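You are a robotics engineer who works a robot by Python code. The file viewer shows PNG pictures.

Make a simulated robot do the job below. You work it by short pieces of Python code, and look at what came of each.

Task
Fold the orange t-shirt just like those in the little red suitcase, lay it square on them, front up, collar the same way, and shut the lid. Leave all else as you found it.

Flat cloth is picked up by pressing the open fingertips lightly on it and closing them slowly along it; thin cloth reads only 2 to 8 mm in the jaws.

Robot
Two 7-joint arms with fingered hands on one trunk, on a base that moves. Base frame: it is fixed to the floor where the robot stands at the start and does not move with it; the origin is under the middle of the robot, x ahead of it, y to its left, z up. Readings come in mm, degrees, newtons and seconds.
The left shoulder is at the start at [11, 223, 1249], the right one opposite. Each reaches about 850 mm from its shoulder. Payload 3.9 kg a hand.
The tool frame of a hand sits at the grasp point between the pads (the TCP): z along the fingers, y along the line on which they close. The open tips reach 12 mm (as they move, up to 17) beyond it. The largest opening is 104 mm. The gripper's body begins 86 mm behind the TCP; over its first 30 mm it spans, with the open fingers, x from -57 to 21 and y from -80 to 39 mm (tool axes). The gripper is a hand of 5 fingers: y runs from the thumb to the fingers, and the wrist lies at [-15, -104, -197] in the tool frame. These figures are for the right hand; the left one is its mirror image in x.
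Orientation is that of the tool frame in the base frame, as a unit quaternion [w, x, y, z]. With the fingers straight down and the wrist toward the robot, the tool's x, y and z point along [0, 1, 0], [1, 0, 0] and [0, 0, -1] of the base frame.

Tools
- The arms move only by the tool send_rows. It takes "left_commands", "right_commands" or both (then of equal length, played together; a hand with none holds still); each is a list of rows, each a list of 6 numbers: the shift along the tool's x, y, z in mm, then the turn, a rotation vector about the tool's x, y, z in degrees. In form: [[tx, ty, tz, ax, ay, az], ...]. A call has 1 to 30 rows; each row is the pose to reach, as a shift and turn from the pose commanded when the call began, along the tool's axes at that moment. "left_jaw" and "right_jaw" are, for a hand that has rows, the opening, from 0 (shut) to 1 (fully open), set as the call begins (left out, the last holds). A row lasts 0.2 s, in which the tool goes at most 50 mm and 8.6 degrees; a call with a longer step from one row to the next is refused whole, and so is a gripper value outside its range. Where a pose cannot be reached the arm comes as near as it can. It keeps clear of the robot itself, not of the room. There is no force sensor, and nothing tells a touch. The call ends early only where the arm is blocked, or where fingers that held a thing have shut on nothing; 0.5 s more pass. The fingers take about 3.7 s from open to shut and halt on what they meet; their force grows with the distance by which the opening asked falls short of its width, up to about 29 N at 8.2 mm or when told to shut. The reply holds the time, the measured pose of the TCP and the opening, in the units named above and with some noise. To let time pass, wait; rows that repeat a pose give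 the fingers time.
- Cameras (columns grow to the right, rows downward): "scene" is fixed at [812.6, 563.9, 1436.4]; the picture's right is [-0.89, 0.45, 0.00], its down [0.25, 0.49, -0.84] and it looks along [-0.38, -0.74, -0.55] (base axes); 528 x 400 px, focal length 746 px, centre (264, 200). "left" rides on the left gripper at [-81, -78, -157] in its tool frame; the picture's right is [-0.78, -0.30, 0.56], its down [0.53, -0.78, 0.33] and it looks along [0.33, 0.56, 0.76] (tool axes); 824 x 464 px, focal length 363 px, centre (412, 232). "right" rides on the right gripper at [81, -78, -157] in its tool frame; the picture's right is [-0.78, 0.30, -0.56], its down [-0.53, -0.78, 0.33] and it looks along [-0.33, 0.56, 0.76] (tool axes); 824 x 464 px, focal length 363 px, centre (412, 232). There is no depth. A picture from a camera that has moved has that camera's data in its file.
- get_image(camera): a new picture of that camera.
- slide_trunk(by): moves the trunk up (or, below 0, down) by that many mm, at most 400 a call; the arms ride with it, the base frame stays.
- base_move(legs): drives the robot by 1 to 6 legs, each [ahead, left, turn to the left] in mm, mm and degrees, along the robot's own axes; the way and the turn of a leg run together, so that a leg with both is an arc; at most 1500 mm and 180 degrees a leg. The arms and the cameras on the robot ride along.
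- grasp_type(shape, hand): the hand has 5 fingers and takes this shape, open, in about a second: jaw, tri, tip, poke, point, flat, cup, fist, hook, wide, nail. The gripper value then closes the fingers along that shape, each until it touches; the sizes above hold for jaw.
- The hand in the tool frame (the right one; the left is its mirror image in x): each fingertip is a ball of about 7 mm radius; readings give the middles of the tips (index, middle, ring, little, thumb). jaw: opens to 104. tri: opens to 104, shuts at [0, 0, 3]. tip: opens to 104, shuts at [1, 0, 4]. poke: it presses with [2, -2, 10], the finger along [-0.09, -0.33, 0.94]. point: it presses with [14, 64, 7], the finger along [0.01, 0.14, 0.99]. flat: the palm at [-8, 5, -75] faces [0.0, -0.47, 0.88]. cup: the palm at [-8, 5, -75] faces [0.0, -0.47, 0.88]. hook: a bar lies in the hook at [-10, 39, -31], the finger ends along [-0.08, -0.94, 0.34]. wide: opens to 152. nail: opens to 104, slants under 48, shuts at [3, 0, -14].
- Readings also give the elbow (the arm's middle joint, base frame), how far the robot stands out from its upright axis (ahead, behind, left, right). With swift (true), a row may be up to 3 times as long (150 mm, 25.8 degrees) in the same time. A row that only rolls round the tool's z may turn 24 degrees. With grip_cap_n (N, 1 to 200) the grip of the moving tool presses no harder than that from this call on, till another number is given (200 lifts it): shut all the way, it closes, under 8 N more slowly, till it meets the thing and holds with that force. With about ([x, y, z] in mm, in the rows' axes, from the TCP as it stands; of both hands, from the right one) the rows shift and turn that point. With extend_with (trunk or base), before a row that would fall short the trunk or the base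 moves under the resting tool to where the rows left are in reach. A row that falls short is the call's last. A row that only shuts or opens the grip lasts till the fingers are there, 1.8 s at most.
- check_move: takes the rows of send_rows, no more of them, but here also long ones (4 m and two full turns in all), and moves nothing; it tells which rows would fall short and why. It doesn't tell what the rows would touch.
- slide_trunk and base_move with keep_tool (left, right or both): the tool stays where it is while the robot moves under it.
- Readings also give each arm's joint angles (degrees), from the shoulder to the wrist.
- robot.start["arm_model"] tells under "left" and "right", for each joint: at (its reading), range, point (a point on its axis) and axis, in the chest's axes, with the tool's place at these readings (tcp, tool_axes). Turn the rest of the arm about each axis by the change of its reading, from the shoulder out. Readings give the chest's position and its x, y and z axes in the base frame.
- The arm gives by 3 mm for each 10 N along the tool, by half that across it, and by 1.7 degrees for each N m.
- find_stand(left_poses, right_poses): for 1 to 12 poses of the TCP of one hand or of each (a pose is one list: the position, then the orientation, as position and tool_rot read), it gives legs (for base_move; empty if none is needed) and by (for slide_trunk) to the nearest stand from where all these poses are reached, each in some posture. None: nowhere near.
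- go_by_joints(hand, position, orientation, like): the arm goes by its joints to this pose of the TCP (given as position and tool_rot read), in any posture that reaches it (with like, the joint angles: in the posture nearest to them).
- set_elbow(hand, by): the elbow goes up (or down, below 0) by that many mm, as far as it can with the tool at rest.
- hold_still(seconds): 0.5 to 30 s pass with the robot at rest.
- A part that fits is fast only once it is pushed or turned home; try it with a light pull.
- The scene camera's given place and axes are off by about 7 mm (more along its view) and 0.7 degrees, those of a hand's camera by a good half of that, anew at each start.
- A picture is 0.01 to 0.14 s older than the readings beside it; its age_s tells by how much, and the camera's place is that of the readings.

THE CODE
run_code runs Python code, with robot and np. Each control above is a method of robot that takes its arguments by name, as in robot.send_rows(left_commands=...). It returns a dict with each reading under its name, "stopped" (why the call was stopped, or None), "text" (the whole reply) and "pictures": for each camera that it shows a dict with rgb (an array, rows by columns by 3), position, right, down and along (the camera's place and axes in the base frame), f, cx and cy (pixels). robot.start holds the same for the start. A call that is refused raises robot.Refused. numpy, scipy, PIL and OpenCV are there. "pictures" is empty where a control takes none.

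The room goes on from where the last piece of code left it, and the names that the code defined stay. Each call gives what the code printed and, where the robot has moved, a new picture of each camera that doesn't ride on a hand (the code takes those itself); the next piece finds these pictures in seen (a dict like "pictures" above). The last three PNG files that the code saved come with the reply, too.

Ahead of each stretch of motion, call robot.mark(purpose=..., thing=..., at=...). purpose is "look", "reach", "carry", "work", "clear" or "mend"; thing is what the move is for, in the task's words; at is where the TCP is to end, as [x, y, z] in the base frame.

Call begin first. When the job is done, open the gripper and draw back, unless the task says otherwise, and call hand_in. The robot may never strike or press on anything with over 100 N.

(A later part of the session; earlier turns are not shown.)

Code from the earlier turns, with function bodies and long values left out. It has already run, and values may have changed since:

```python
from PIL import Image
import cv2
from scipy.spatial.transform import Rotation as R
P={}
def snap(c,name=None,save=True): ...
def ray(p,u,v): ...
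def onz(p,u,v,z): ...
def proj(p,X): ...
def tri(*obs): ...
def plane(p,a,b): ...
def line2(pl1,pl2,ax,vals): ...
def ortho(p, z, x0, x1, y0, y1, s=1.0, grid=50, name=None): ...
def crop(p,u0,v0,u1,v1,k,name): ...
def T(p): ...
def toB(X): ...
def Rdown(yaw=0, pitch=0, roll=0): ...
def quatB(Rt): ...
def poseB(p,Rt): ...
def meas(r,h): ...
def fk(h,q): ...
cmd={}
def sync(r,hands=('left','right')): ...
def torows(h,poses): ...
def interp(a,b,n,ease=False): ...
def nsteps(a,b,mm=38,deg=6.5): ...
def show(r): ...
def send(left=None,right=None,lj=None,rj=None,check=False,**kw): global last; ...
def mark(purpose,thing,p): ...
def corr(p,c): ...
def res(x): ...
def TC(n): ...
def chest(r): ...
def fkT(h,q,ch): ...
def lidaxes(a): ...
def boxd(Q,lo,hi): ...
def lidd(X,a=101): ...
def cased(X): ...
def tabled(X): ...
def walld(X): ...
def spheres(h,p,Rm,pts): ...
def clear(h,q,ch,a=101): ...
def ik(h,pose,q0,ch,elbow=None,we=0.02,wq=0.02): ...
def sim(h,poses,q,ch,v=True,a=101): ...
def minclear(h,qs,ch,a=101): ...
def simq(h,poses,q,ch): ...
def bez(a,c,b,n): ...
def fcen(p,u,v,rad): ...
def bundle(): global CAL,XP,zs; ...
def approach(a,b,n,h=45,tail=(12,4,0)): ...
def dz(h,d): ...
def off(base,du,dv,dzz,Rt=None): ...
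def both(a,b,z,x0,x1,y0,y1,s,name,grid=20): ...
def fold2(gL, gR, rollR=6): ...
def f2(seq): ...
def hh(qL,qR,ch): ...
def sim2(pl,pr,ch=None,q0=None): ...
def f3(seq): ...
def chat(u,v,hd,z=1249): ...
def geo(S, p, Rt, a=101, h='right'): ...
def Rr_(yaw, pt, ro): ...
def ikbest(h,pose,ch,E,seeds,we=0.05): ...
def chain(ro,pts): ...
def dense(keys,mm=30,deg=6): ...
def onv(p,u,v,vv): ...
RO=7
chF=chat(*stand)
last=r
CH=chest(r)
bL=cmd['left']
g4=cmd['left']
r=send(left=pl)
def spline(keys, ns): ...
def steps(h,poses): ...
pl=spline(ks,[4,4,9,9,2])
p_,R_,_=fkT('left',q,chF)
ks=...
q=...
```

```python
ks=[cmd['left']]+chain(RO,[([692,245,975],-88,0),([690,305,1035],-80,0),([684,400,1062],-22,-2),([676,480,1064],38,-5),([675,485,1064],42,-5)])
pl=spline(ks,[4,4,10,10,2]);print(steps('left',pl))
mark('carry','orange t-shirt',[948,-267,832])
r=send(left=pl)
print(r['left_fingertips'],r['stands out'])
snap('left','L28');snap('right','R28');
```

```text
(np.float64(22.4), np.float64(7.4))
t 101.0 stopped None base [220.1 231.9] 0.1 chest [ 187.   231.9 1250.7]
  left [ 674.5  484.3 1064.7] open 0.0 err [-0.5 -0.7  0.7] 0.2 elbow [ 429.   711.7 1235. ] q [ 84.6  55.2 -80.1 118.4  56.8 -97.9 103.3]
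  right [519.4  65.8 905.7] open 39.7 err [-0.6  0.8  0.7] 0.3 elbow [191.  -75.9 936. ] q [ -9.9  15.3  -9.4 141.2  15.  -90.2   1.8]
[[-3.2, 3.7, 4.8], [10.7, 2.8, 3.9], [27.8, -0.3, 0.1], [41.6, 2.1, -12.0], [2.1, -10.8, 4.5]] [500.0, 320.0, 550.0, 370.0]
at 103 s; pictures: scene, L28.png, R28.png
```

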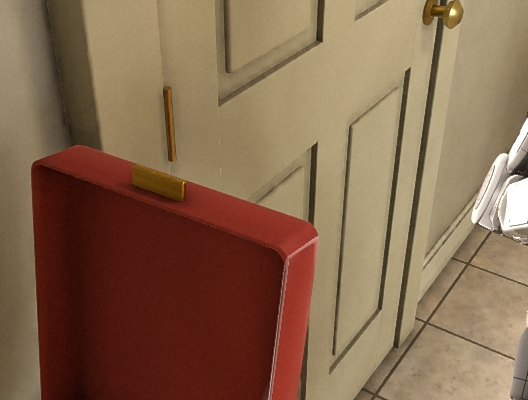

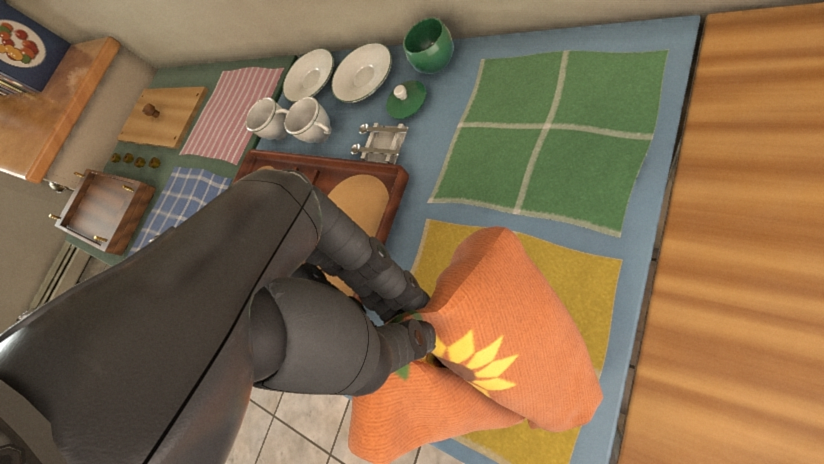

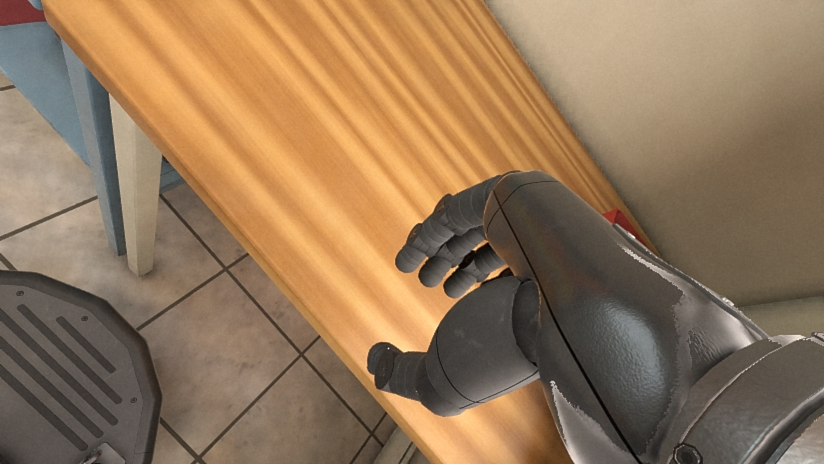

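```python
c=TC('R28')
for z in (150,220):
    pts=np.array([onz(c,*px,z)[:2] for px in [(0,272),(45,275),(100,299),(144,334),(162,395),(155,450)]]);print(z,np.linalg.norm(pts-[220,232],axis=1),np.degrees(np.arctan2(*(pts-[220,232]).T[::-1])))
print('leg',[onz(c,*px,0) for px in [(127,268),(140,276),(152,270)]],'table corner',onz(c,45,10,780),onz(c,300,340,780))
def arc(u,v,h,a,l,t):
    o=[]
    for s in np.linspace(0,1,11):
        th_=np.radians(t*s);k=np.sinc(th_/2/np.pi)*s;ang_=np.radians(h)+th_/2
        o.append((u+k*(a*np.cos(ang_)-l*np.sin(ang_)),v+k*(a*np.sin(ang_)+l*np.cos(ang_)),h+t*s))
    return np.array(o)
A_=arc(220.1,231.9,0.1,156,-151.5,-50);print(A_[-1],np.linalg.norm(A_[:,:2]-[538,325],axis=1))
print([ (clear('right',last['right_joint angles'],chat(*a))['lid'][0],clear('right',last['right_joint angles'],chat(*a))['wall'][0],clear('left',last['left_joint angles'],chat(*a))['lid'][0]) for a in A_])
crop(P['L28'],330,200,630,464,3.4,'c1')
```

```text
150 [271.9 274.4 264.1 265.3 259.3 261. ] [ 48.4  36.3  16.2  -6.3 -33.6 -54.4]
220 [255.4 261.1 256.5 261.4 257.1 257.2] [ 44.5  32.7  13.4  -7.8 -33.3 -52.7]
leg [array([560.6, 364.8,   0. ]), array([568.2, 333.1,   0. ]), array([595. , 330.1,   0. ])] table corner [530.  362.4 780. ] [506.   73.1 780. ]
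[295.4  35.2 -49.9] [331.3 321.9 315.6 312.6 313.  316.8 323.7 333.7 346.3 361.2 378. ]
[(155, 272, 514), (117, 260, 463), (81, 249, 412), (57, 239, 362), (61, 230, 312), (77, 218, 264), (95, 179, 218), (118, 142, 178), (143, 107, 147), (171, 74, 121), (202, 44, 95)]
at 103 s; pictures: c1.png
```

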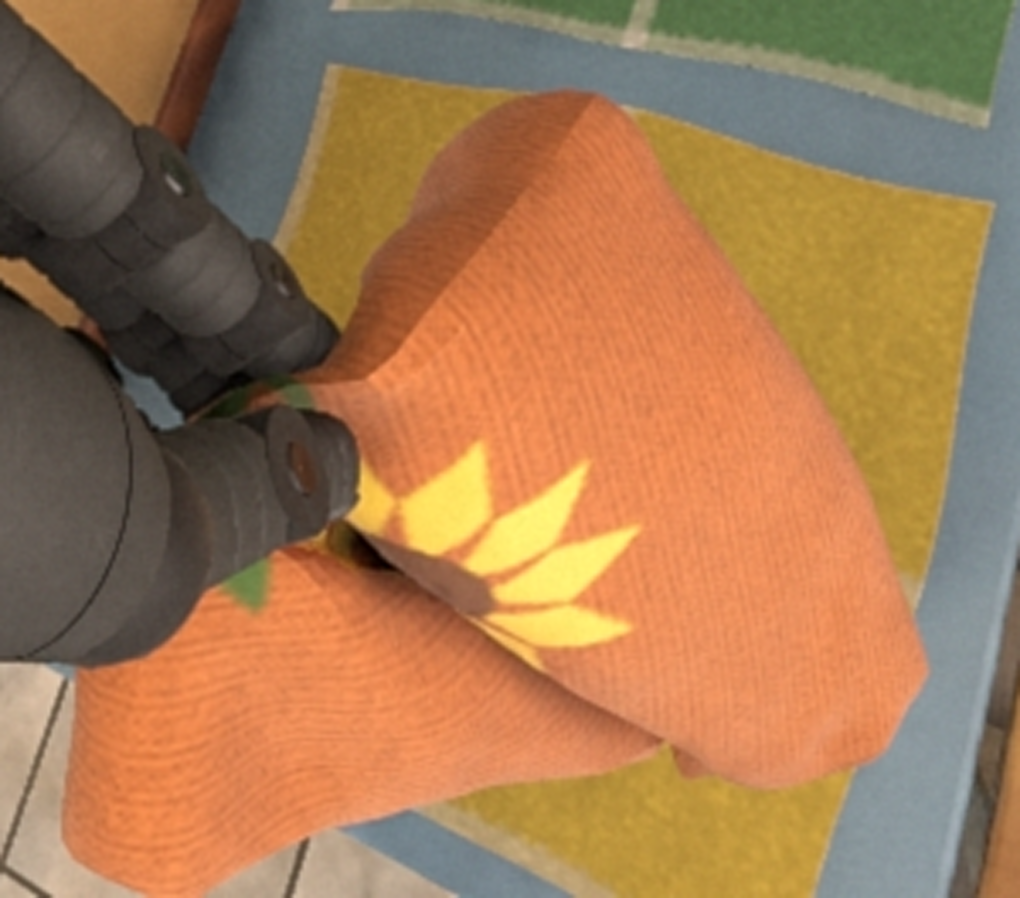

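```python
mark('carry','orange t-shirt',[948,-267,832])
r=robot.base_move(legs=[[156,-151.5,-50]]);last=r;sync(r);show(r);CH=chest(r);print(r['text'][:120])
print(clear('left',r['left_joint angles'],CH),clear('right',r['right_joint angles'],CH))
snap('left','L29');snap('right','R29');snap('scene','S29',False);
```

```text
t 105.4 stopped None base [294.7  37.1] -49.4 chest [ 275.2   59.  1250.7]
  left [ 784.9 -145.3 1065.2] open 0.0 err [0. 0. 0.] 0.0 elbow [ 797.   188.6 1235. ] q [ 84.6  55.3 -80.  118.5  56.8 -97.9 103.4]
  right [ 366.5 -301.4  905.9] open 39.7 err [0. 0. 0.] 0.0 elbow [  44.8 -146.2  936. ] q [ -9.9  15.3  -9.4 141.2  15.  -90.2   1.8]
time: 105.4
left_position: [749.5, 274.5, 1065.2]
left_tool_rot: [0.028, 0.545, 0.835, -0.069]
left_opening: 0.0
left_sh
{'lid': (99, 22), 'case': (258, 21), 'tab': (304, 20), 'wall': (186, 23)} {'lid': (197, 21), 'case': (299, 21), 'tab': (188, 21), 'wall': (46, 20)}
at 108 s; pictures: scene, L29.png, R29.png
```

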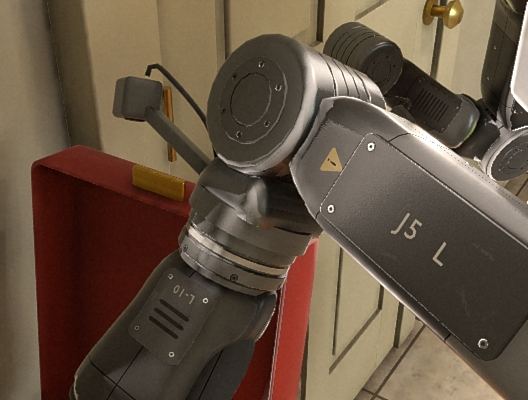

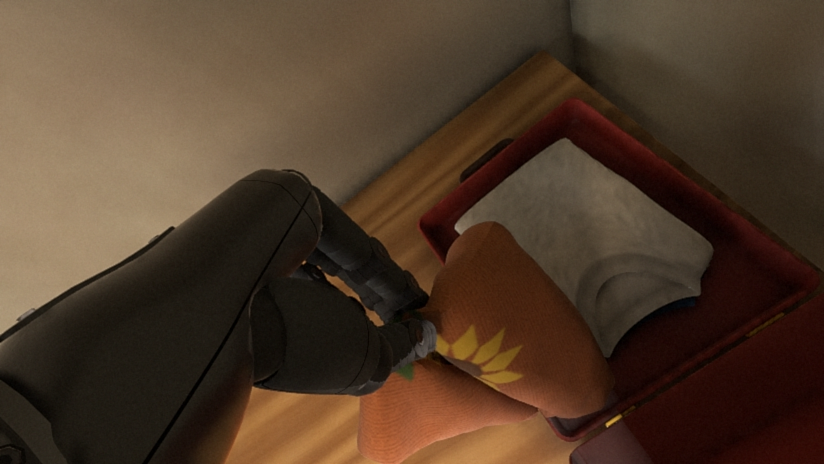

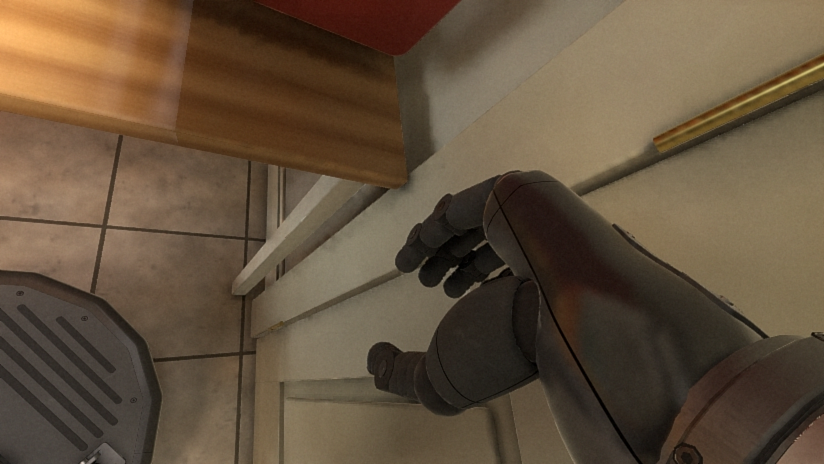

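```python
c=TC('L29')
def ondist(c,u,v,O,d):
    r_=ray(c,u,v);o=c['position']-O;b=r_@o;disc=b*b-(o@o-d*d)
    return c['position']+r_*(-b+np.sqrt(max(disc,0)))
O=cmd['left'][0]+cmd['left'][1]@np.array([1,-3,4.]);print('pinch',O)
for n,px,d in [('R top corner',(497,224),88),('L top corner',(372,455),90),('R shoulder out',(612,390),205),('R shoulder in',(570,416),200),('valley end',(538,410),190),('L edge mid',(460,437),140)]:
    print(n,ondist(c,*px,O,d)-O)
print('stack pts',tri((c,700,292),(TC('R3'),419,172),(TC('R2'),545.5,449.5)),tri((c,608,357),(TC('R3'),391,217),(TC('R2'),498,430)),tri((c,567,138),(TC('R3'),316,53)),tri((c,455,224),(TC('R3'),232,115)))
def bright(im,g=0.6): return (255*(im/255.)**g).astype(np.uint8)
Image.fromarray(bright(ortho(c,815,660,1020,-420,-80,2.6,grid=20))).save('o1.png')
Image.fromarray(bright(cv2.resize(P['L29']['rgb'][200:464,330:650],None,fx=3.2,fy=3.2,interpolation=cv2.INTER_CUBIC))).save('c1.png')
```

```text
pinch [ 781.6 -144.3 1061.4]
R top corner [ 40.1 -60.1 -50.3]
L top corner [-35.6  73.1 -38.6]
R shoulder out [ -71.5  -55.2 -184. ]
R shoulder in [ -72.2  -16.1 -185.8]
valley end [ -57.3    2.7 -181.1]
L edge mid [ -47.    52.  -121.2]
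stack pts (array([ 736.2, -317.2,  810.8]), [array([2. , 2.5]), array([-0.6, -1. ]), array([ 0.2, -0.6])]) (array([ 730.8, -215.8,  812.3]), [array([1.5, 1.5]), array([-0.5, -0. ]), array([ 0.4, -0.9])]) (array([ 951.6, -338.7,  812.9]), [array([0.2, 0.4]), array([-0.1, -0.4])]) (array([ 944.8, -167.9,  816.1]), [array([0.6, 1.4]), array([-0.8, -1.8])])
at 108 s; pictures: o1.png, c1.png
```

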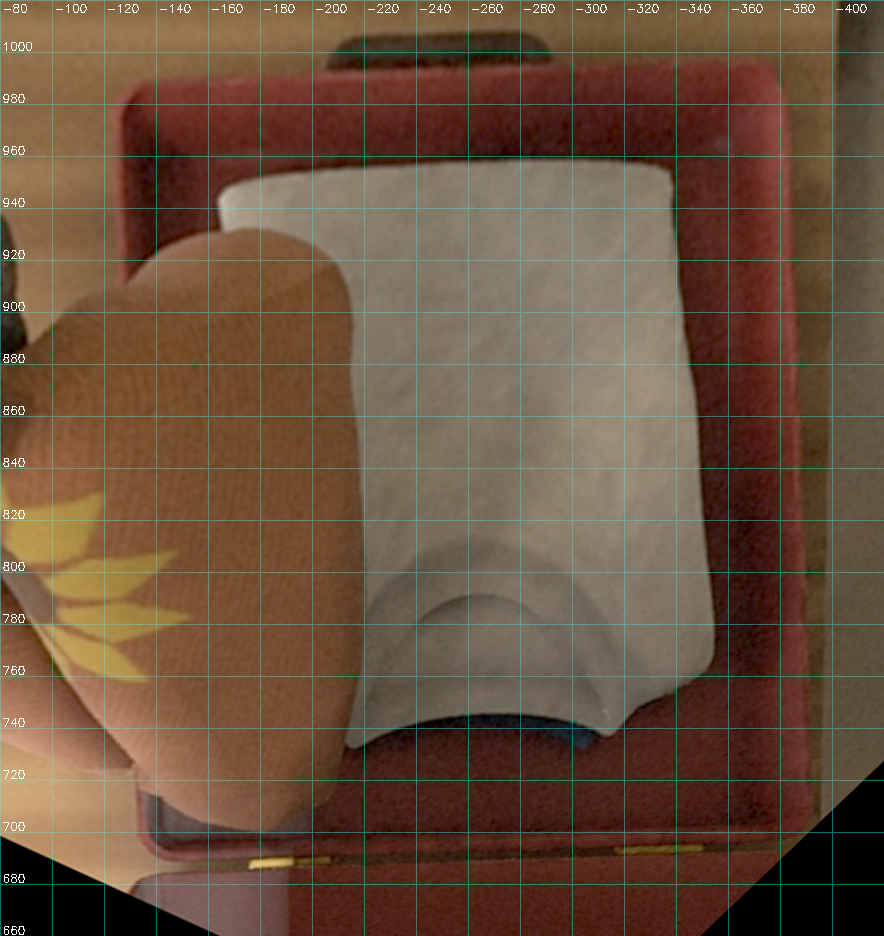

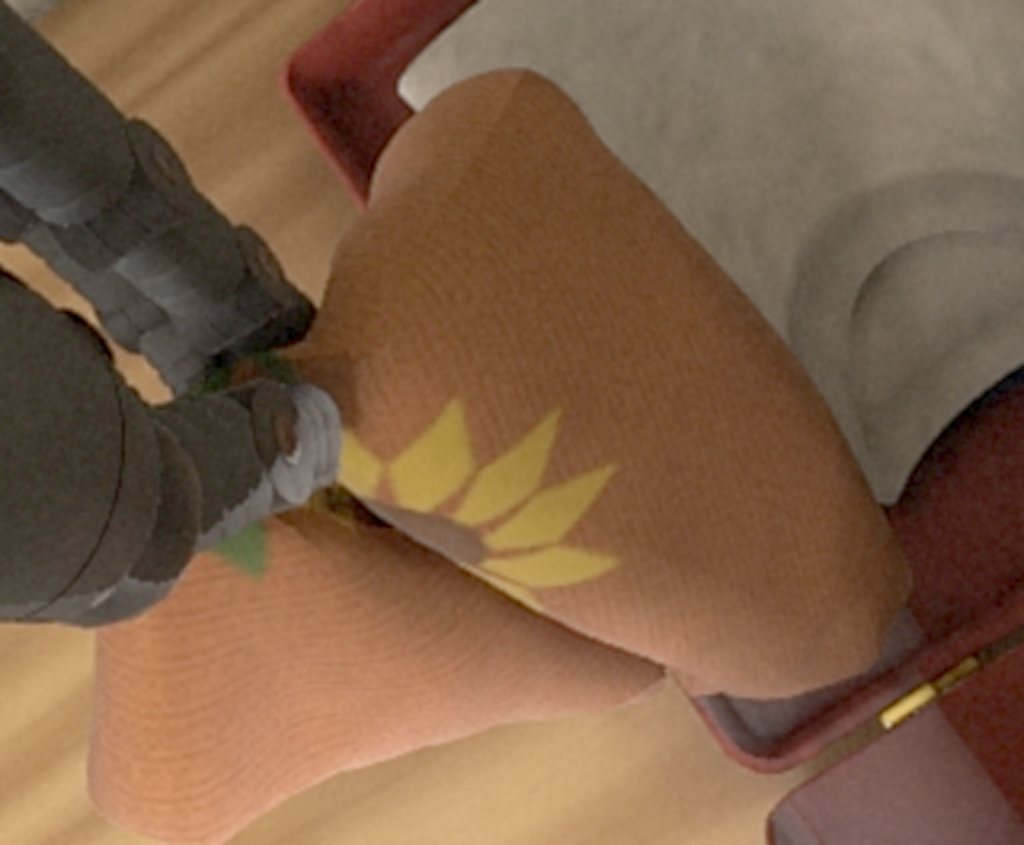

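```python
qL=np.array(last['left_joint angles'])
def trychain(keys,q,ch,verbose=True):
    ks=[(fkT('left',q,ch)[:2])]+keys
    for a,b in zip(ks[:-1],ks[1:]):
        qs,e=simq('left',dense([a,b]),q,ch);q=qs[-1]
        if verbose:print('  ',b[0],round(e),q.round(),fkT('left',q,ch)[2][3],minclear('left',qs,ch)['lid'],minclear('left',qs,ch)['wall'][0])
    return q
for pt,yw,v0 in ((-30,-10,30),(-35,-25,30),(-20,-25,20)):
    print(pt,yw)
    q=trychain(chain(RO,[([730,-20,1055],yw/2-4,pt/2-3),([675,v0,1020],yw,pt),([700,v0,975],yw,pt),([790,v0,925],yw/2,pt*.8),([880,v0,860],0,pt*.6),([948,v0,808],1.7,-12)]),qL,CH)
q=trychain(chain(0,[([950,30,900],-10,0),([848,-10,860],-88,0),([848,-10,797],-88,0),([848,-110,900],-88,10),([848,-250,880],-88,20),([848,-340,840],-88,22)]),q,CH)
```

```text
-30 -10
   [ 730.  -20. 1055.] 0 [ 82.  79. -77. 136.  73. -92.  99.] [ 762.7  319.3 1244.2] (94, 22) 210
   [ 675.   30. 1020.] 0 [ 78.  88. -80. 142.  80. -83.  97.] [ 734.4  366.7 1248.1] (116, 23) 304
   [700.  30. 975.] 0 [ 72.  88. -85. 136.  73. -76.  93.] [ 735.   365.7 1243.1] (105, 23) 324
   [790.  30. 925.] 0 [ 68.  86. -89. 122.  64. -66.  90.] [ 740.5  357.2 1235.3] (114, 23) 266
   [880.  30. 860.] 0 [ 64.  79. -92. 103.  57. -55.  90.] [ 756.7  326.3 1213.2] (165, 23) 184
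   [948.  30. 808.] 0 [ 60.  71. -94.  86.  51. -46.  91.] [ 767.8  291.5 1186.2] (217, 23) 121
-35 -25
   [ 730.  -20. 1055.] 0 [ 82.  79. -76. 133.  77. -88.  89.] [ 760.5  323.7 1244.9] (95, 22) 211
   [ 675.   30. 1020.] 0 [ 78.  86. -80. 136.  87. -83.  78.] [ 741.5  356.3 1245.3] (109, 23) 305
   [700.  30. 975.] 0 [ 73.  85. -84. 130.  81. -76.  74.] [ 742.8  354.1 1239.2] (98, 23) 316
   [790.  30. 925.] 0 [ 68.  85. -88. 117.  72. -66.  77.] [ 743.1  353.1 1233.9] (110, 23) 258
   [880.  30. 860.] 0 [ 63.  78. -91. 100.  62. -56.  86.] [ 757.7  324.2 1212.1] (170, 23) 181
   [948.  30. 808.] 0 [ 59.  71. -93.  86.  51. -46.  90.] [ 767.4  292.1 1185.2] (223, 23) 121
-20 -25
   [ 730.  -20. 1055.] 0 [ 82.  80. -78. 139.  68. -89.  94.] [ 758.8  327.1 1245.1] (93, 22) 212
   [ 675.   20. 1020.] 7 [ 82.  87. -85. 144.  73. -81.  86.] [ 739.8  358.9 1247.2] (106, 23) 307
   [700.  20. 975.] 0 [ 76.  88. -90. 141.  62. -73.  85.] [ 736.4  363.8 1242.6] (88, 23) 322
   [790.  20. 925.] 0 [ 71.  86. -94. 126.  53. -64.  90.] [ 741.5  355.8 1235.3] (91, 23) 268
   [880.  20. 860.] 0 [ 66.  78. -97. 106.  47. -57.  99.] [ 759.6  320.6 1213. ] (137, 23) 189
   [948.  20. 808.] 0 [ 63.  69. -98.  85.  52. -46.  92.] [ 771.8  281.9 1188.4] (200, 23) 121
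   [950.  30. 900.] 0 [ 70.  79. -96. 102.  39. -56.  85.] [ 758.8  324.2 1221.3] (205, 23) 119
   [848. -10. 860.] 0 [  68.   80. -101.   98.  106.  -25.  -37.] [ 755.5  329.9 1218.3] (173, 23) 123
   [848. -10. 797.] 0 [  59.   73. -100.   90.  115.  -18.  -49.] [ 762.7  305.6 1189.7] (166, 21) 213
   [ 848. -110.  900.] 0 [ 71.  71. -98.  96. 107. -20. -33.] [ 773.6  286.8 1208.6] (141, 23) 213
   [ 848. -250.  880.] 0 [ 63.  51. -88.  77. 115. -14. -43.] [ 779.8  183.7 1149.2] (79, 23) 129
   [ 848. -340.  840.] 0 [ 56.  31. -75.  52. 121. -20. -60.] [ 742.8   89.7 1093.5] (68, 23) 41
at 108 s; pictures: none, as the robot has not moved
```

```python
ks=[cmd['left']]+chain(RO,[([772,-55,1058],-11,-14),([728,15,1042],-16,-23),([680,30,1024],-20,-30),([675,30,1022],-20,-30)])
pl=spline(ks,[4,4,3,1]);print(steps('left',pl))
qs,e=simq('left',pl,qL,CH);print(e,minclear('left',qs,CH))
t=send(left=pl,check=True)
if 'every row is in reach' in t:
    mark('mend','orange t-shirt',[948,30,808])
    r=send(left=pl)
    snap('left','L30');Image.fromarray(bright(cv2.resize(P['L30']['rgb'][120:464,300:700],None,fx=2.6,fy=2.6,interpolation=cv2.INTER_CUBIC),.8)).save('c1.png')
```

```text
(np.float64(23.1), np.float64(3.4))
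0.0012870333662197049 {'lid': (103, 22), 'case': (239, 21), 'tab': (240, 20), 'wall': (208, 23)}
every row is in reach
t 111.2 stopped None base [294.8  37. ] -49.4 chest [ 274.5   59.  1250.7]
  left [ 674.6   29.3 1021.9] open 0.0 err [-0.4 -0.7 -0.1] 0.2 elbow [ 737.9  361.7 1247. ] q [ 74.7  87.7 -76.3 140.7  81.9 -83.   86.4]
  right [ 366.2 -301.6  906. ] open 39.7 err [-0.3 -0.2  0.1] 0.2 elbow [  44.8 -146.2  936. ] q [ -9.9  15.3  -9.4 141.2  15.  -90.2   1.8]
at 112 s; pictures: scene, L30.png, c1.png
```

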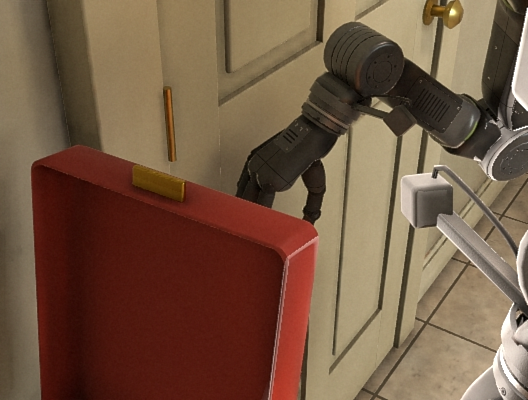

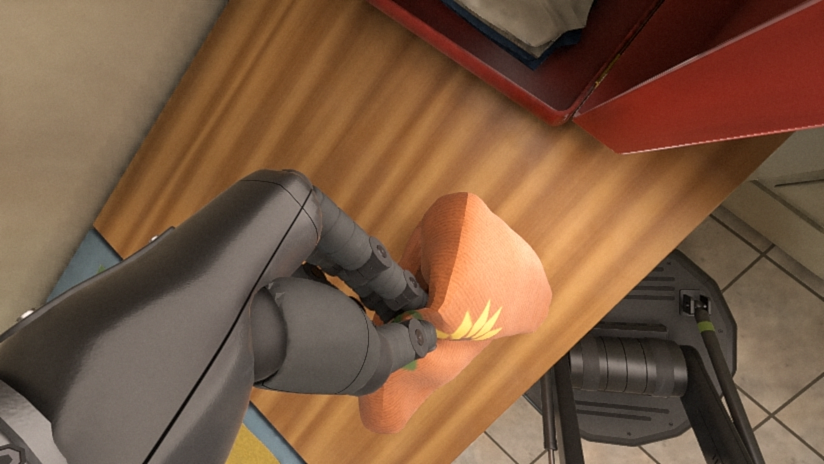

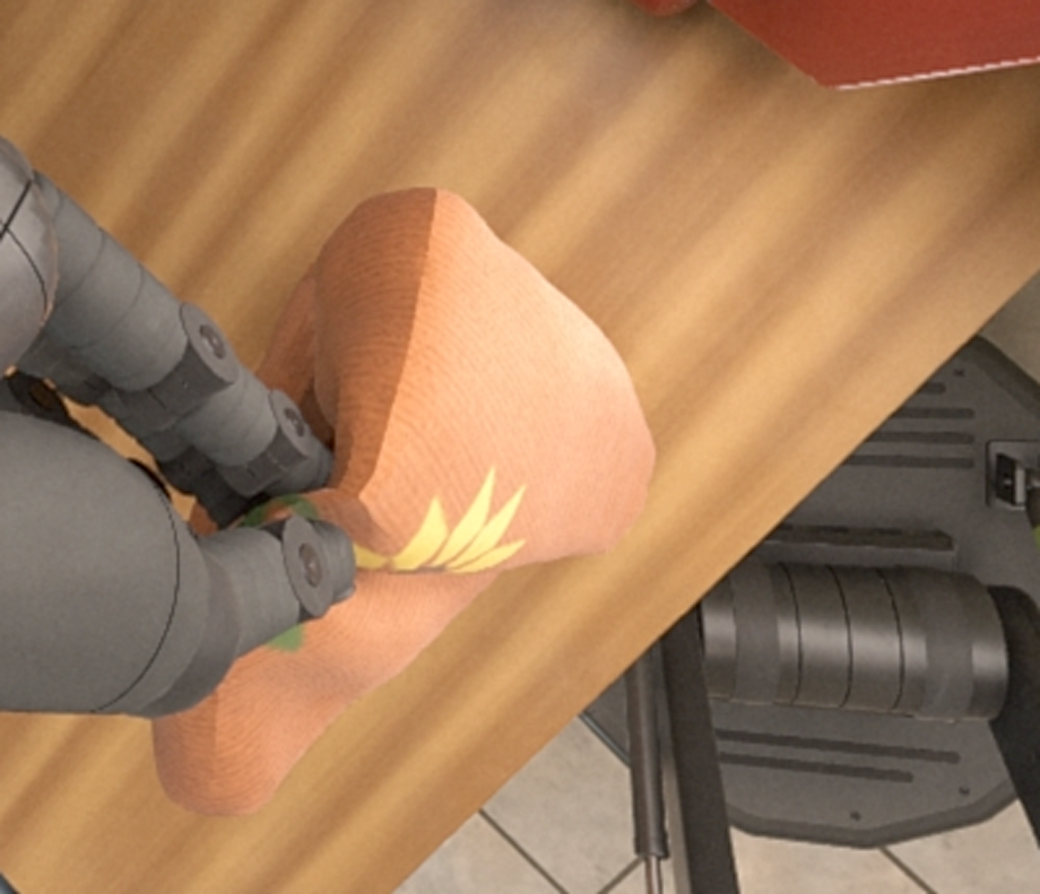

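```python
c=TC('L30');O=cmd['left'][0]+cmd['left'][1]@np.array([1,-3,4.]);print('pinch',O,c['position'])
for n,px,d in [('R top corner',(467,192),88),('L top corner',(385,433),90),('R shoulder out',(551,296),205),('R shoulder in',(535,331),200),('hem bulge',(402,262),180),('hem bulge2',(373,320),180),('L edge mid',(455,380),140)]:
    print(n,ondist(c,*px,O,d)-O)
print('lid corners',tri((c,622,154),(TC('R3'),427,307)),tri((c,575,118),(TC('R3'),400,278)))
```

```text
pinch [ 670.8   32.1 1020. ] [ 670.9  -32.3 1191.3]
R top corner [ 28.  -61.7 -56.1]
L top corner [-29.5  79.1 -31.2]
R shoulder out [ -78.8  -34.8 -186. ]
R shoulder in [ -88.3   -1.  -179.4]
hem bulge [  47.6   31.8 -170.7]
hem bulge2 [  31.3   89.  -153.3]
L edge mid [ -53.8   60.  -114.5]
lid corners (array([ 629.3, -141.2,  824. ]), [array([ 0.1, -0.1]), array([0. , 0.1])]) (array([ 682.4, -140.6,  833. ]), [array([ 0.1, -1.1]), array([0. , 0.8])])
at 112 s; pictures: none, as the robot has not moved
```

```python
ks=[cmd['left']]+chain(RO,[([678,30,985],-20,-30),([692,30,955],-20,-30),([735,30,932],-19,-28),([800,31,899],-16,-25),([870,32,856],-12,-21),([925,33,824],-8,-18),([945,33,814],-6,-16)])
pl=spline(ks,[3,2,2,3,3,3,2]);print(steps('left',pl))
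qs,e=simq('left',pl,last['left_joint angles'],CH);print(e,minclear('left',qs,CH))
t=send(left=pl,check=True)
if 'every row is in reach' in t:
    mark('mend','orange t-shirt',pl[-1][0])
    r=send(left=pl)
    snap('left','L31');Image.fromarray(bright(ortho(TC('L31'),797,660,1040,-160,200,2.4,grid=20),.8)).save('o1.png')
```

```text
(np.float64(28.0), np.float64(1.9))
0.0010690353926115367 {'lid': (88, 23), 'case': (136, 21), 'tab': (43, 20), 'wall': (118, 20)}
every row is in reach
t 116.8 stopped None base [294.8  37. ] -49.4 chest [ 275.3   58.6 1250.7]
  left [944.9  32.7 814.2] open 0.0 err [-0.1 -0.3  0.2] 0.2 elbow [ 767.7  294.2 1190. ] q [ 59.5  72.1 -91.3  84.   62.  -44.3  73.8]
  right [ 366.4 -302.1  905.9] open 39.7 err [-0.1 -0.6  0. ] 0.2 elbow [  44.8 -146.2  936. ] q [-10.   15.4  -9.3 141.2  15.2 -90.2   1.8]
at 117 s; pictures: scene, L31.png, o1.png
```

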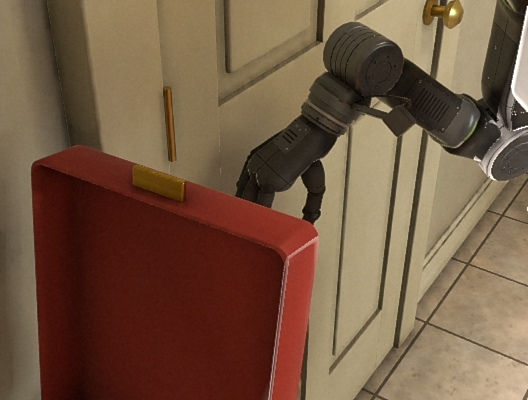

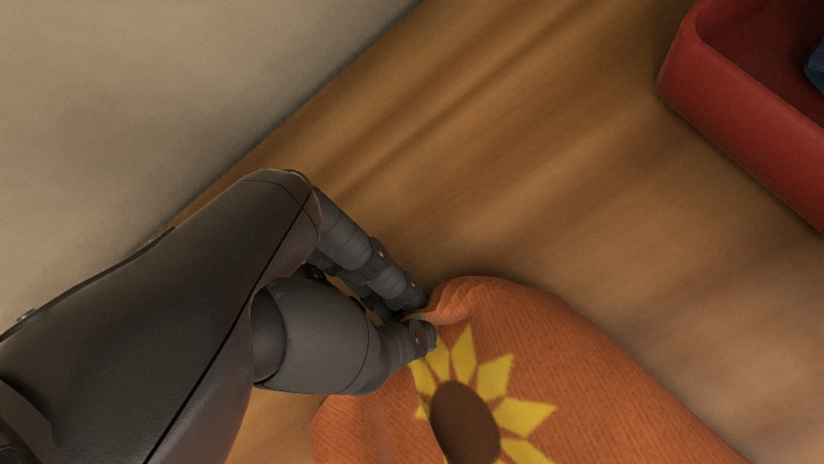

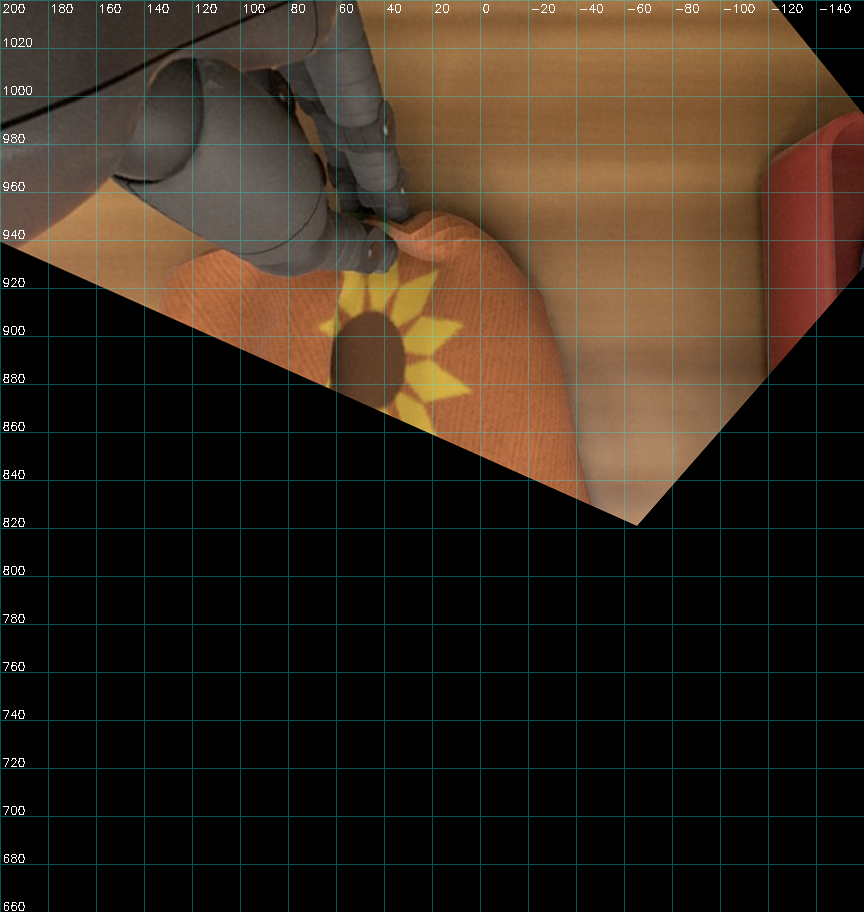

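```python
crop(P['L31'],290,240,640,464,3,'c2')
ks=[cmd['left']]+chain(RO,[([940,30,845],-10,-14),([925,24,880],-14,-10),([922,22,884],-15,-10)])
pl=spline(ks,[2,3,1]);print(steps('left',pl))
mark('mend','orange t-shirt',pl[-1][0])
r=send(left=pl)
snap('left','L32');Image.fromarray(bright(cv2.resize(P['L32']['rgb'][160:464,280:700],None,fx=2.5,fy=2.5,interpolation=cv2.INTER_CUBIC),.8)).save('c1.png')
```

```text
(np.float64(15.8), np.float64(2.2))
t 118.4 stopped None base [294.8  37. ] -49.4 chest [ 275.1   58.9 1250.7]
  left [921.6  21.8 883.9] open 0.0 err [-0.4 -0.2 -0.1] 0.3 elbow [ 754.9  329.6 1217. ] q [ 63.   80.1 -87.9 100.   55.2 -49.   72.9]
  right [ 366.2 -302.   905.9] open 39.7 err [-0.3 -0.5  0. ] 0.2 elbow [  44.8 -146.2  936. ] q [-10.   15.4  -9.3 141.2  15.2 -90.2   1.8]
at 119 s; pictures: scene, c2.png, L32.png, c1.png
```

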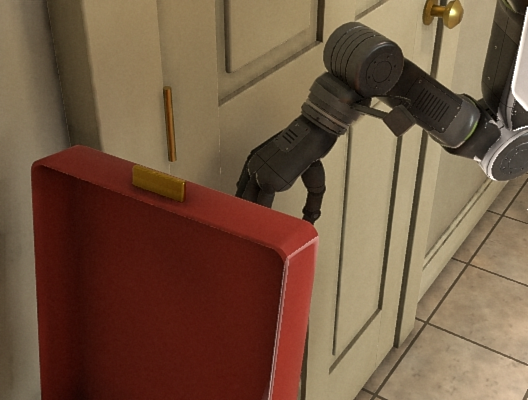

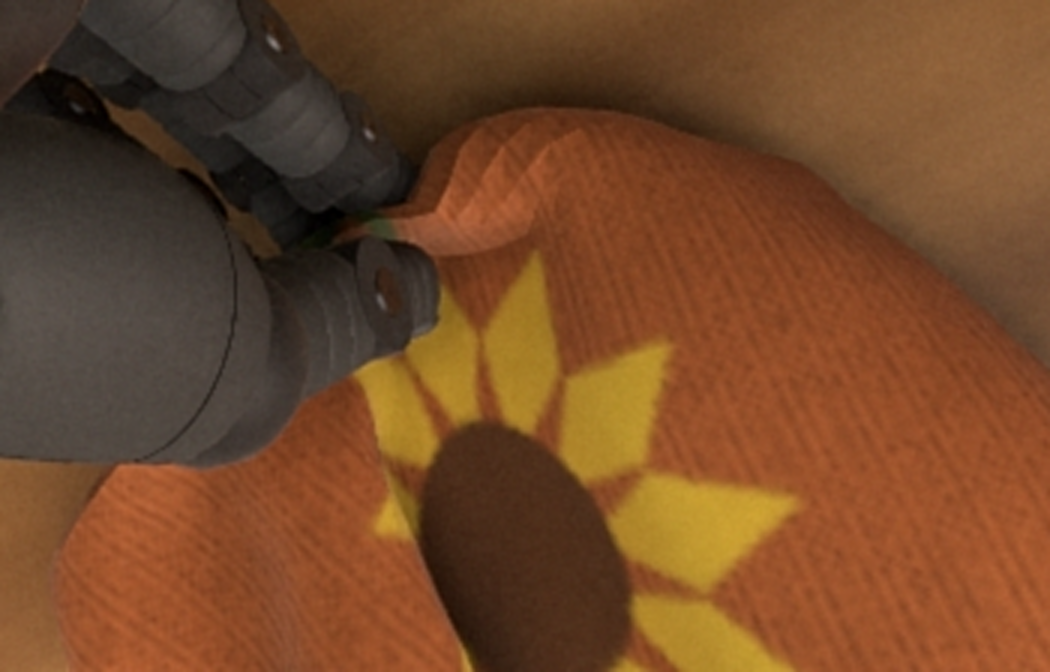

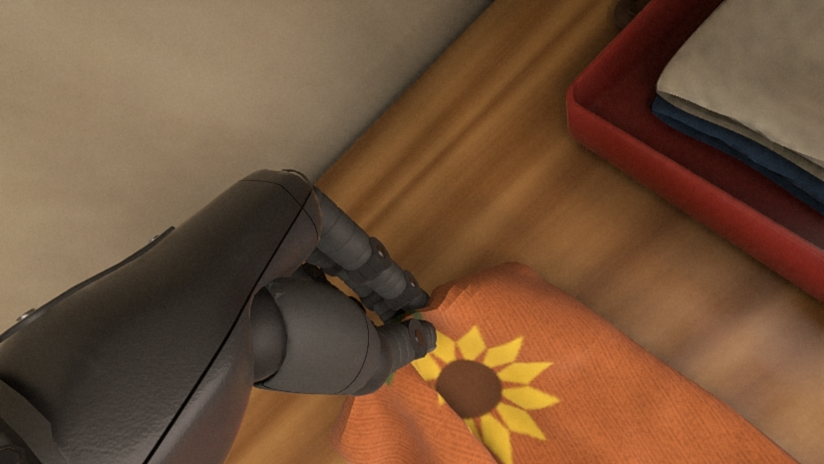

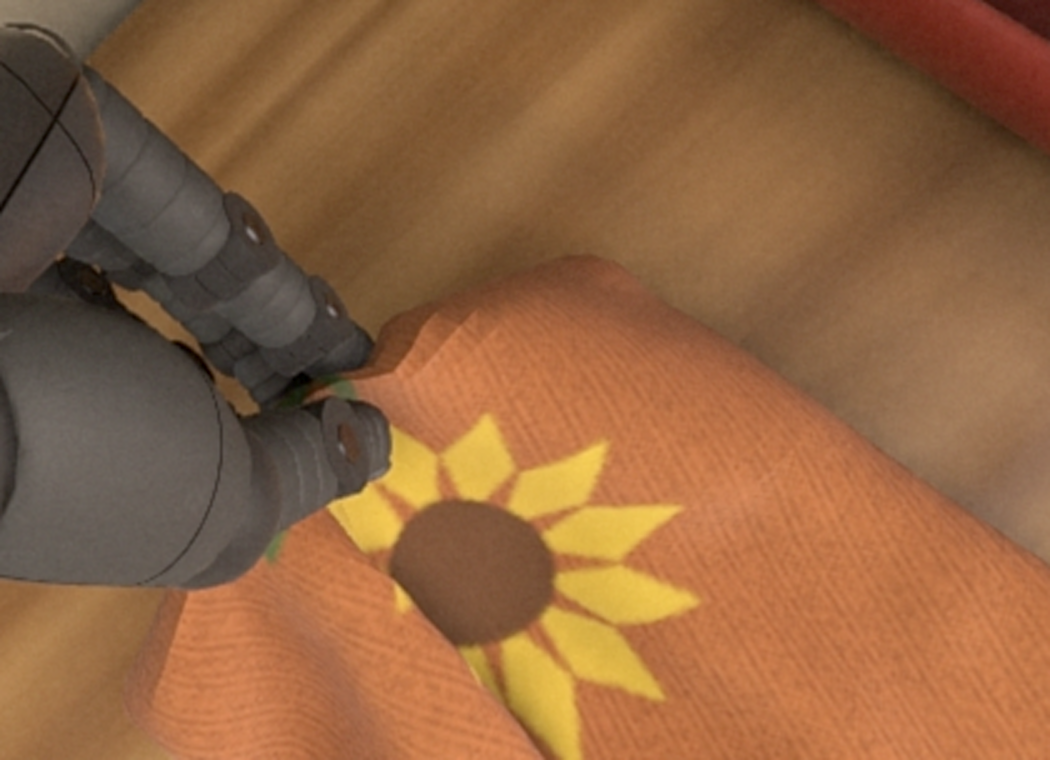

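```python
c=TC('L32');O=cmd['left'][0]+cmd['left'][1]@np.array([1,-3,4.]);print('pinch',O,c['position'])
for n,px,d in [('R top corner',(520,263),88),('R top corner',(520,263),75),('L top corner',(332,445),88),('flower',(470,389),62)]:
    print(n,ondist(c,*px,O,d)-O)
print(onz(c,790,460,800),onz(c,650,350,805))
Image.fromarray(bright(ortho(c,810,660,1040,-160,200,2.4,grid=20),.8)).save('o1.png')
```

```text
pinch [918.6  23.4 880.5] [ 867.   -24.9 1049.2]
R top corner [  2.4 -55.8 -68. ]
R top corner [ -1.6 -55.3 -50.7]
L top corner [-13.7  85.4 -16. ]
flower [-35.5  14.7 -48.7]
[771.  -56.8 800. ] [840.1 -49.1 805. ]
at 119 s; pictures: o1.png
```

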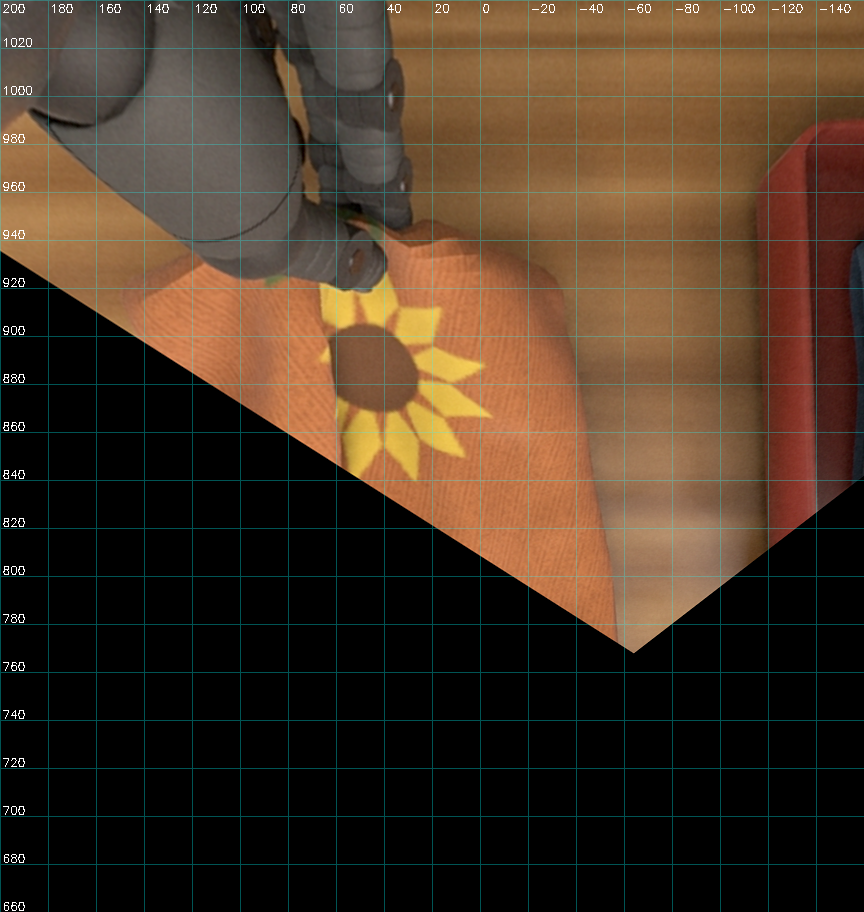

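```python
ks=[cmd['left'],(np.array([926,24,860.]),Rr_(-12,-11,10)),(np.array([932,38,842.]),Rr_(-7,-12,13)),(np.array([940,56,824.]),Rr_(-1,-14,13)),(np.array([946,66,810.]),Rr_(4,-15,9))]
pl=spline(ks,[2,2,2,3]);print(steps('left',pl))
mark('mend','orange t-shirt',pl[-1][0])
r=send(left=pl)
snap('left','L33');Image.fromarray(bright(ortho(TC('L33'),800,660,1040,-160,200,2.4,grid=20),.8)).save('o1.png')
```

```text
(np.float64(14.0), np.float64(3.4))
t 121.2 stopped None base [294.8  37. ] -49.4 chest [ 275.2   58.9 1252.9]
  left [946.1  65.7 809.8] open 0.0 err [ 0.1 -0.3 -0.2] 0.2 elbow [ 759.3  315.4 1198. ] q [ 56.6  76.1 -91.8  87.   56.5 -42.5  88.2]
  right [ 366.3 -302.1  905.7] open 39.7 err [-0.2 -0.7 -0.2] 0.2 elbow [  43.1 -145.2  938. ] q [-10.3  15.4  -9.3 140.9  15.1 -89.6   1.7]
at 121 s; pictures: scene, L33.png, o1.png
```

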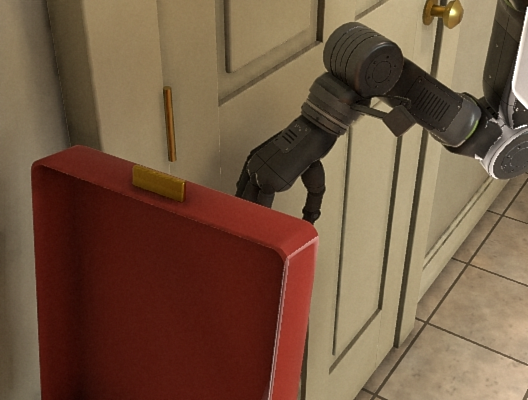

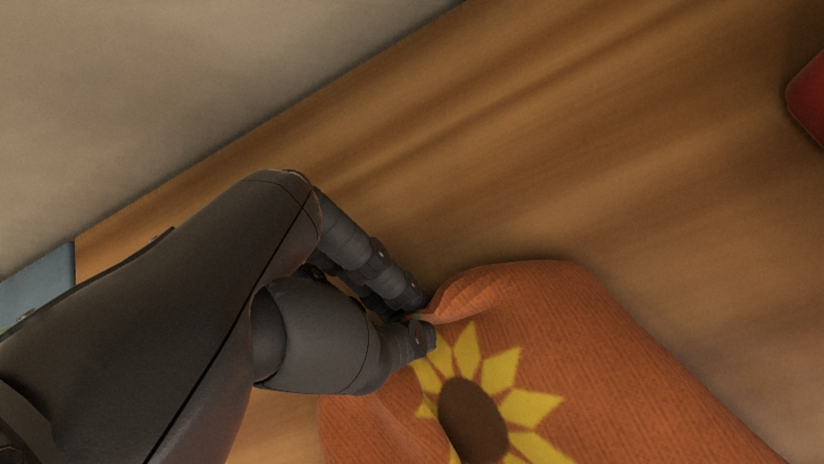

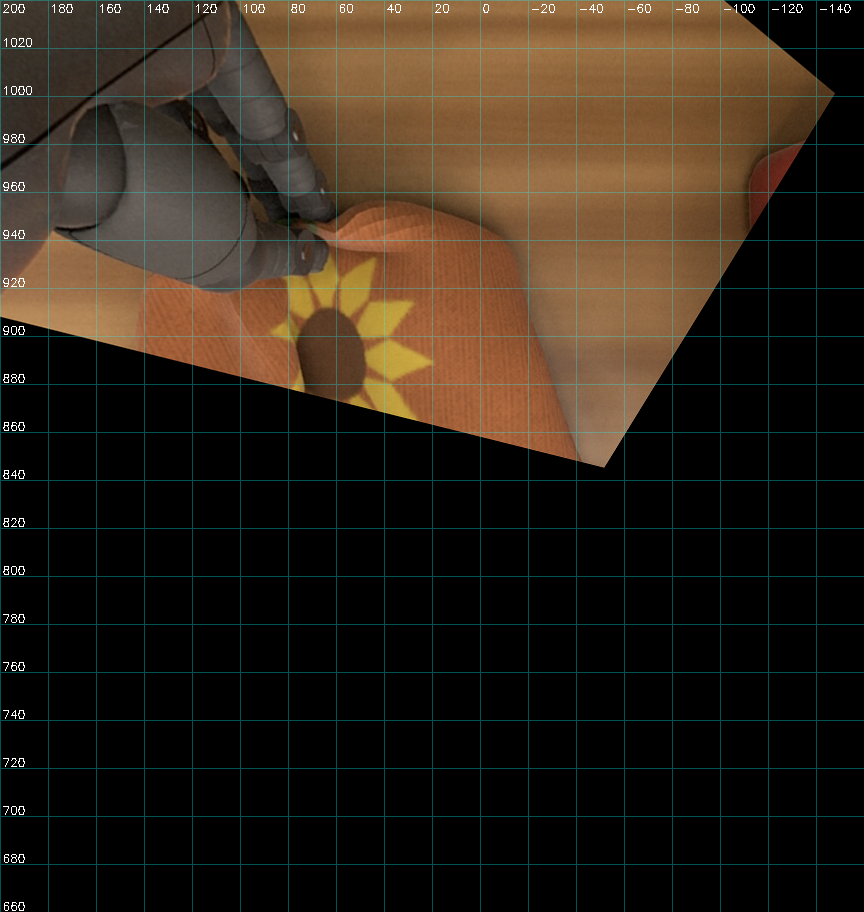

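```python
bL=cmd['left']
pl=[off(bL,du,0,dh) for du,dh in [(3,0),(6,0),(9,1),(12,2),(15,3),(17,6),(19,14),(20,32)]]
hov=(np.array([905,75,950.]),Rr_(-80,0,0))
pl+=bez(pl[-1],[960,70,935],hov,12);print(steps('left',pl))
qs,e=simq('left',pl,last['left_joint angles'],CH);print(e,qs[-1].round(),minclear('left',qs,CH))
t=send(left=pl,check=True)
if 'every row is in reach' in t:
    mark('clear','orange t-shirt',hov[0])
    r=send(left=pl,lj=0.46)
    snap('left','L34');Image.fromarray(bright(ortho(TC('L34'),800,660,1040,-160,200,2.4,grid=20),.8)).save('o1.png')
```

```text
(np.float64(18.0), np.float64(7.2))
0.007143119805324864 [ 67.  94. -88.  97. 115. -39. -44.] {'lid': (267, 23), 'case': (178, 21), 'tab': (38, 20), 'wall': (98, 20)}
every row is in reach
t 125.8 stopped None base [294.7  37. ] -49.4 chest [ 275.    59.3 1248.8]
  left [904.7  75.4 950.6] open 48.0 err [-0.3  0.4  0.6] 0.2 elbow [ 713.2  392.6 1255. ] q [ 63.7  95.  -84.   98.3 115.3 -38.6 -43.4]
  right [ 365.9 -301.7  906.3] open 39.7 err [-0.6 -0.2  0.4] 0.1 elbow [  45.2 -147.5  934. ] q [ -9.7  15.4  -9.2 141.5  15.3 -90.6   1.9]
at 126 s; pictures: scene, L34.png, o1.png
```

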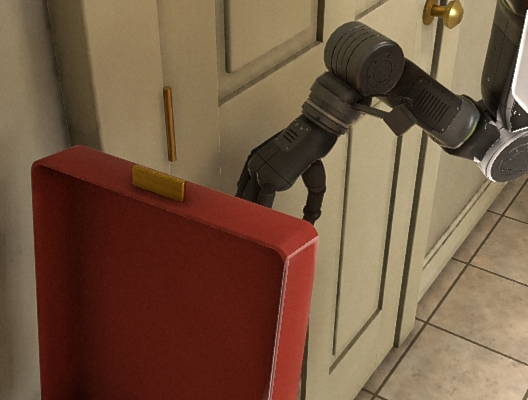

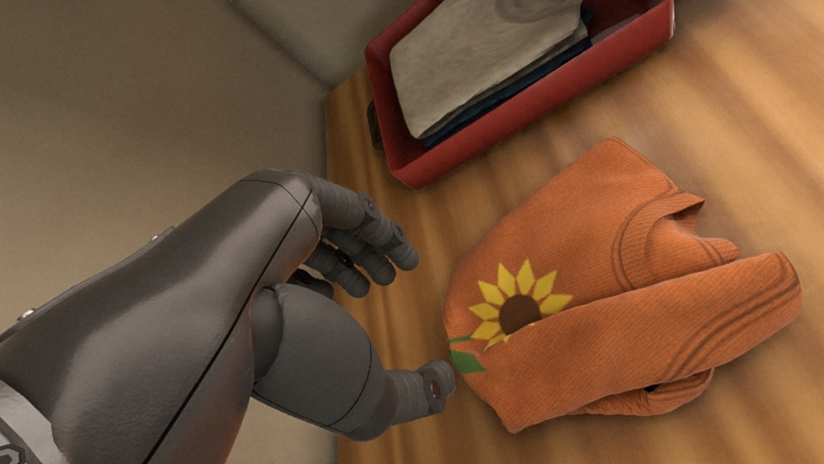

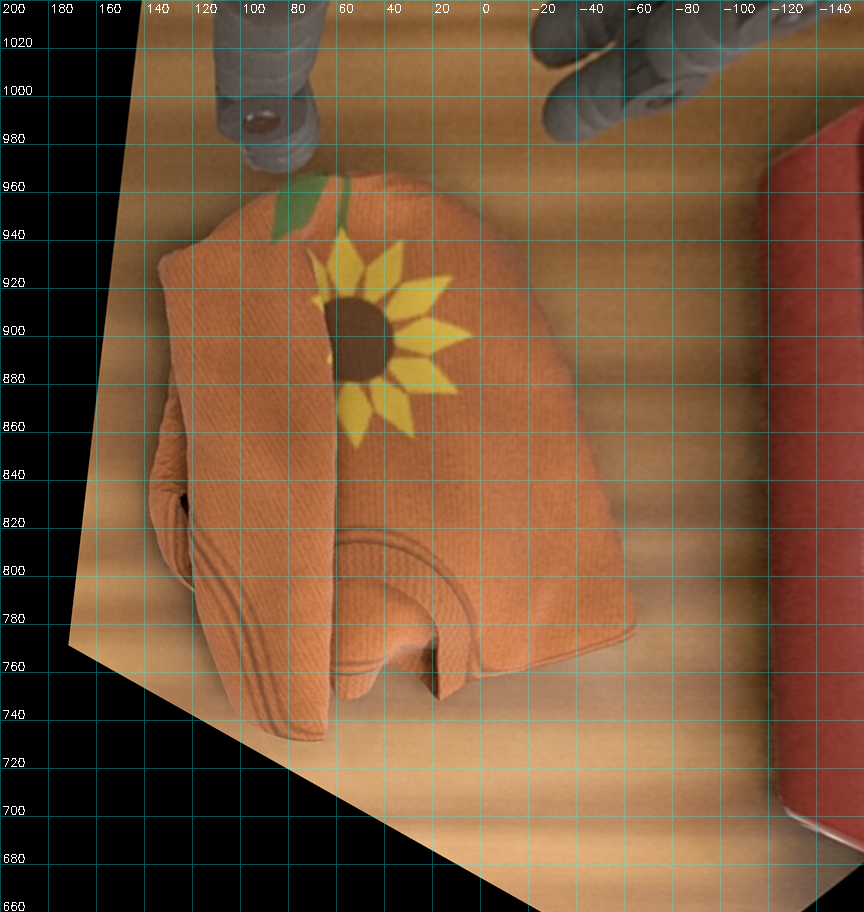

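```python
hov=(np.array([800,100,870.]),Rr_(-45,8,0))
pl=interp(cmd['left'],hov,7,True);print(steps('left',pl))
qs,e=simq('left',pl,last['left_joint angles'],CH);print(e,qs[-1].round(),minclear('left',qs,CH))
t=send(left=pl,check=True)
if 'every row is in reach' in t:
    mark('mend','orange t-shirt',hov[0])
    r=send(left=pl,lj=0.36)
    snap('left','L35');Image.fromarray(bright(ortho(TC('L35'),800,660,1040,-160,200,2.4,grid=20),.8)).save('o1.png')
    Image.fromarray(bright(cv2.resize(P['L35']['rgb'][150:464,380:800],None,fx=2.5,fy=2.5,interpolation=cv2.INTER_CUBIC),.8)).save('c1.png')
```

```text
(np.float64(23.9), np.float64(6.4))
0.05622705243493137 [ 106.  111. -147.  126.    9.  -29.   67.] {'lid': (216, 23), 'case': (203, 21), 'tab': (115, 21), 'wall': (167, 20)}
every row is in reach
t 127.7 stopped None base [294.8  37. ] -49.4 chest [ 274.4   59.4 1249.3]
  left [799.7 100.1 870.5] open 38.5 err [-0.3  0.1  0.5] 0.1 elbow [ 665.1  435.  1237. ] q [  89.1  104.9 -135.2  126.9   -1.5  -29.4   83.7]
  right [ 366.  -301.9  905.8] open 39.7 err [-0.5 -0.4 -0.1] 0.2 elbow [  45.2 -147.5  934. ] q [ -9.7  15.4  -9.3 141.2  15.2 -90.5   1.9]
at 128 s; pictures: scene, L35.png, o1.png, c1.png
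```

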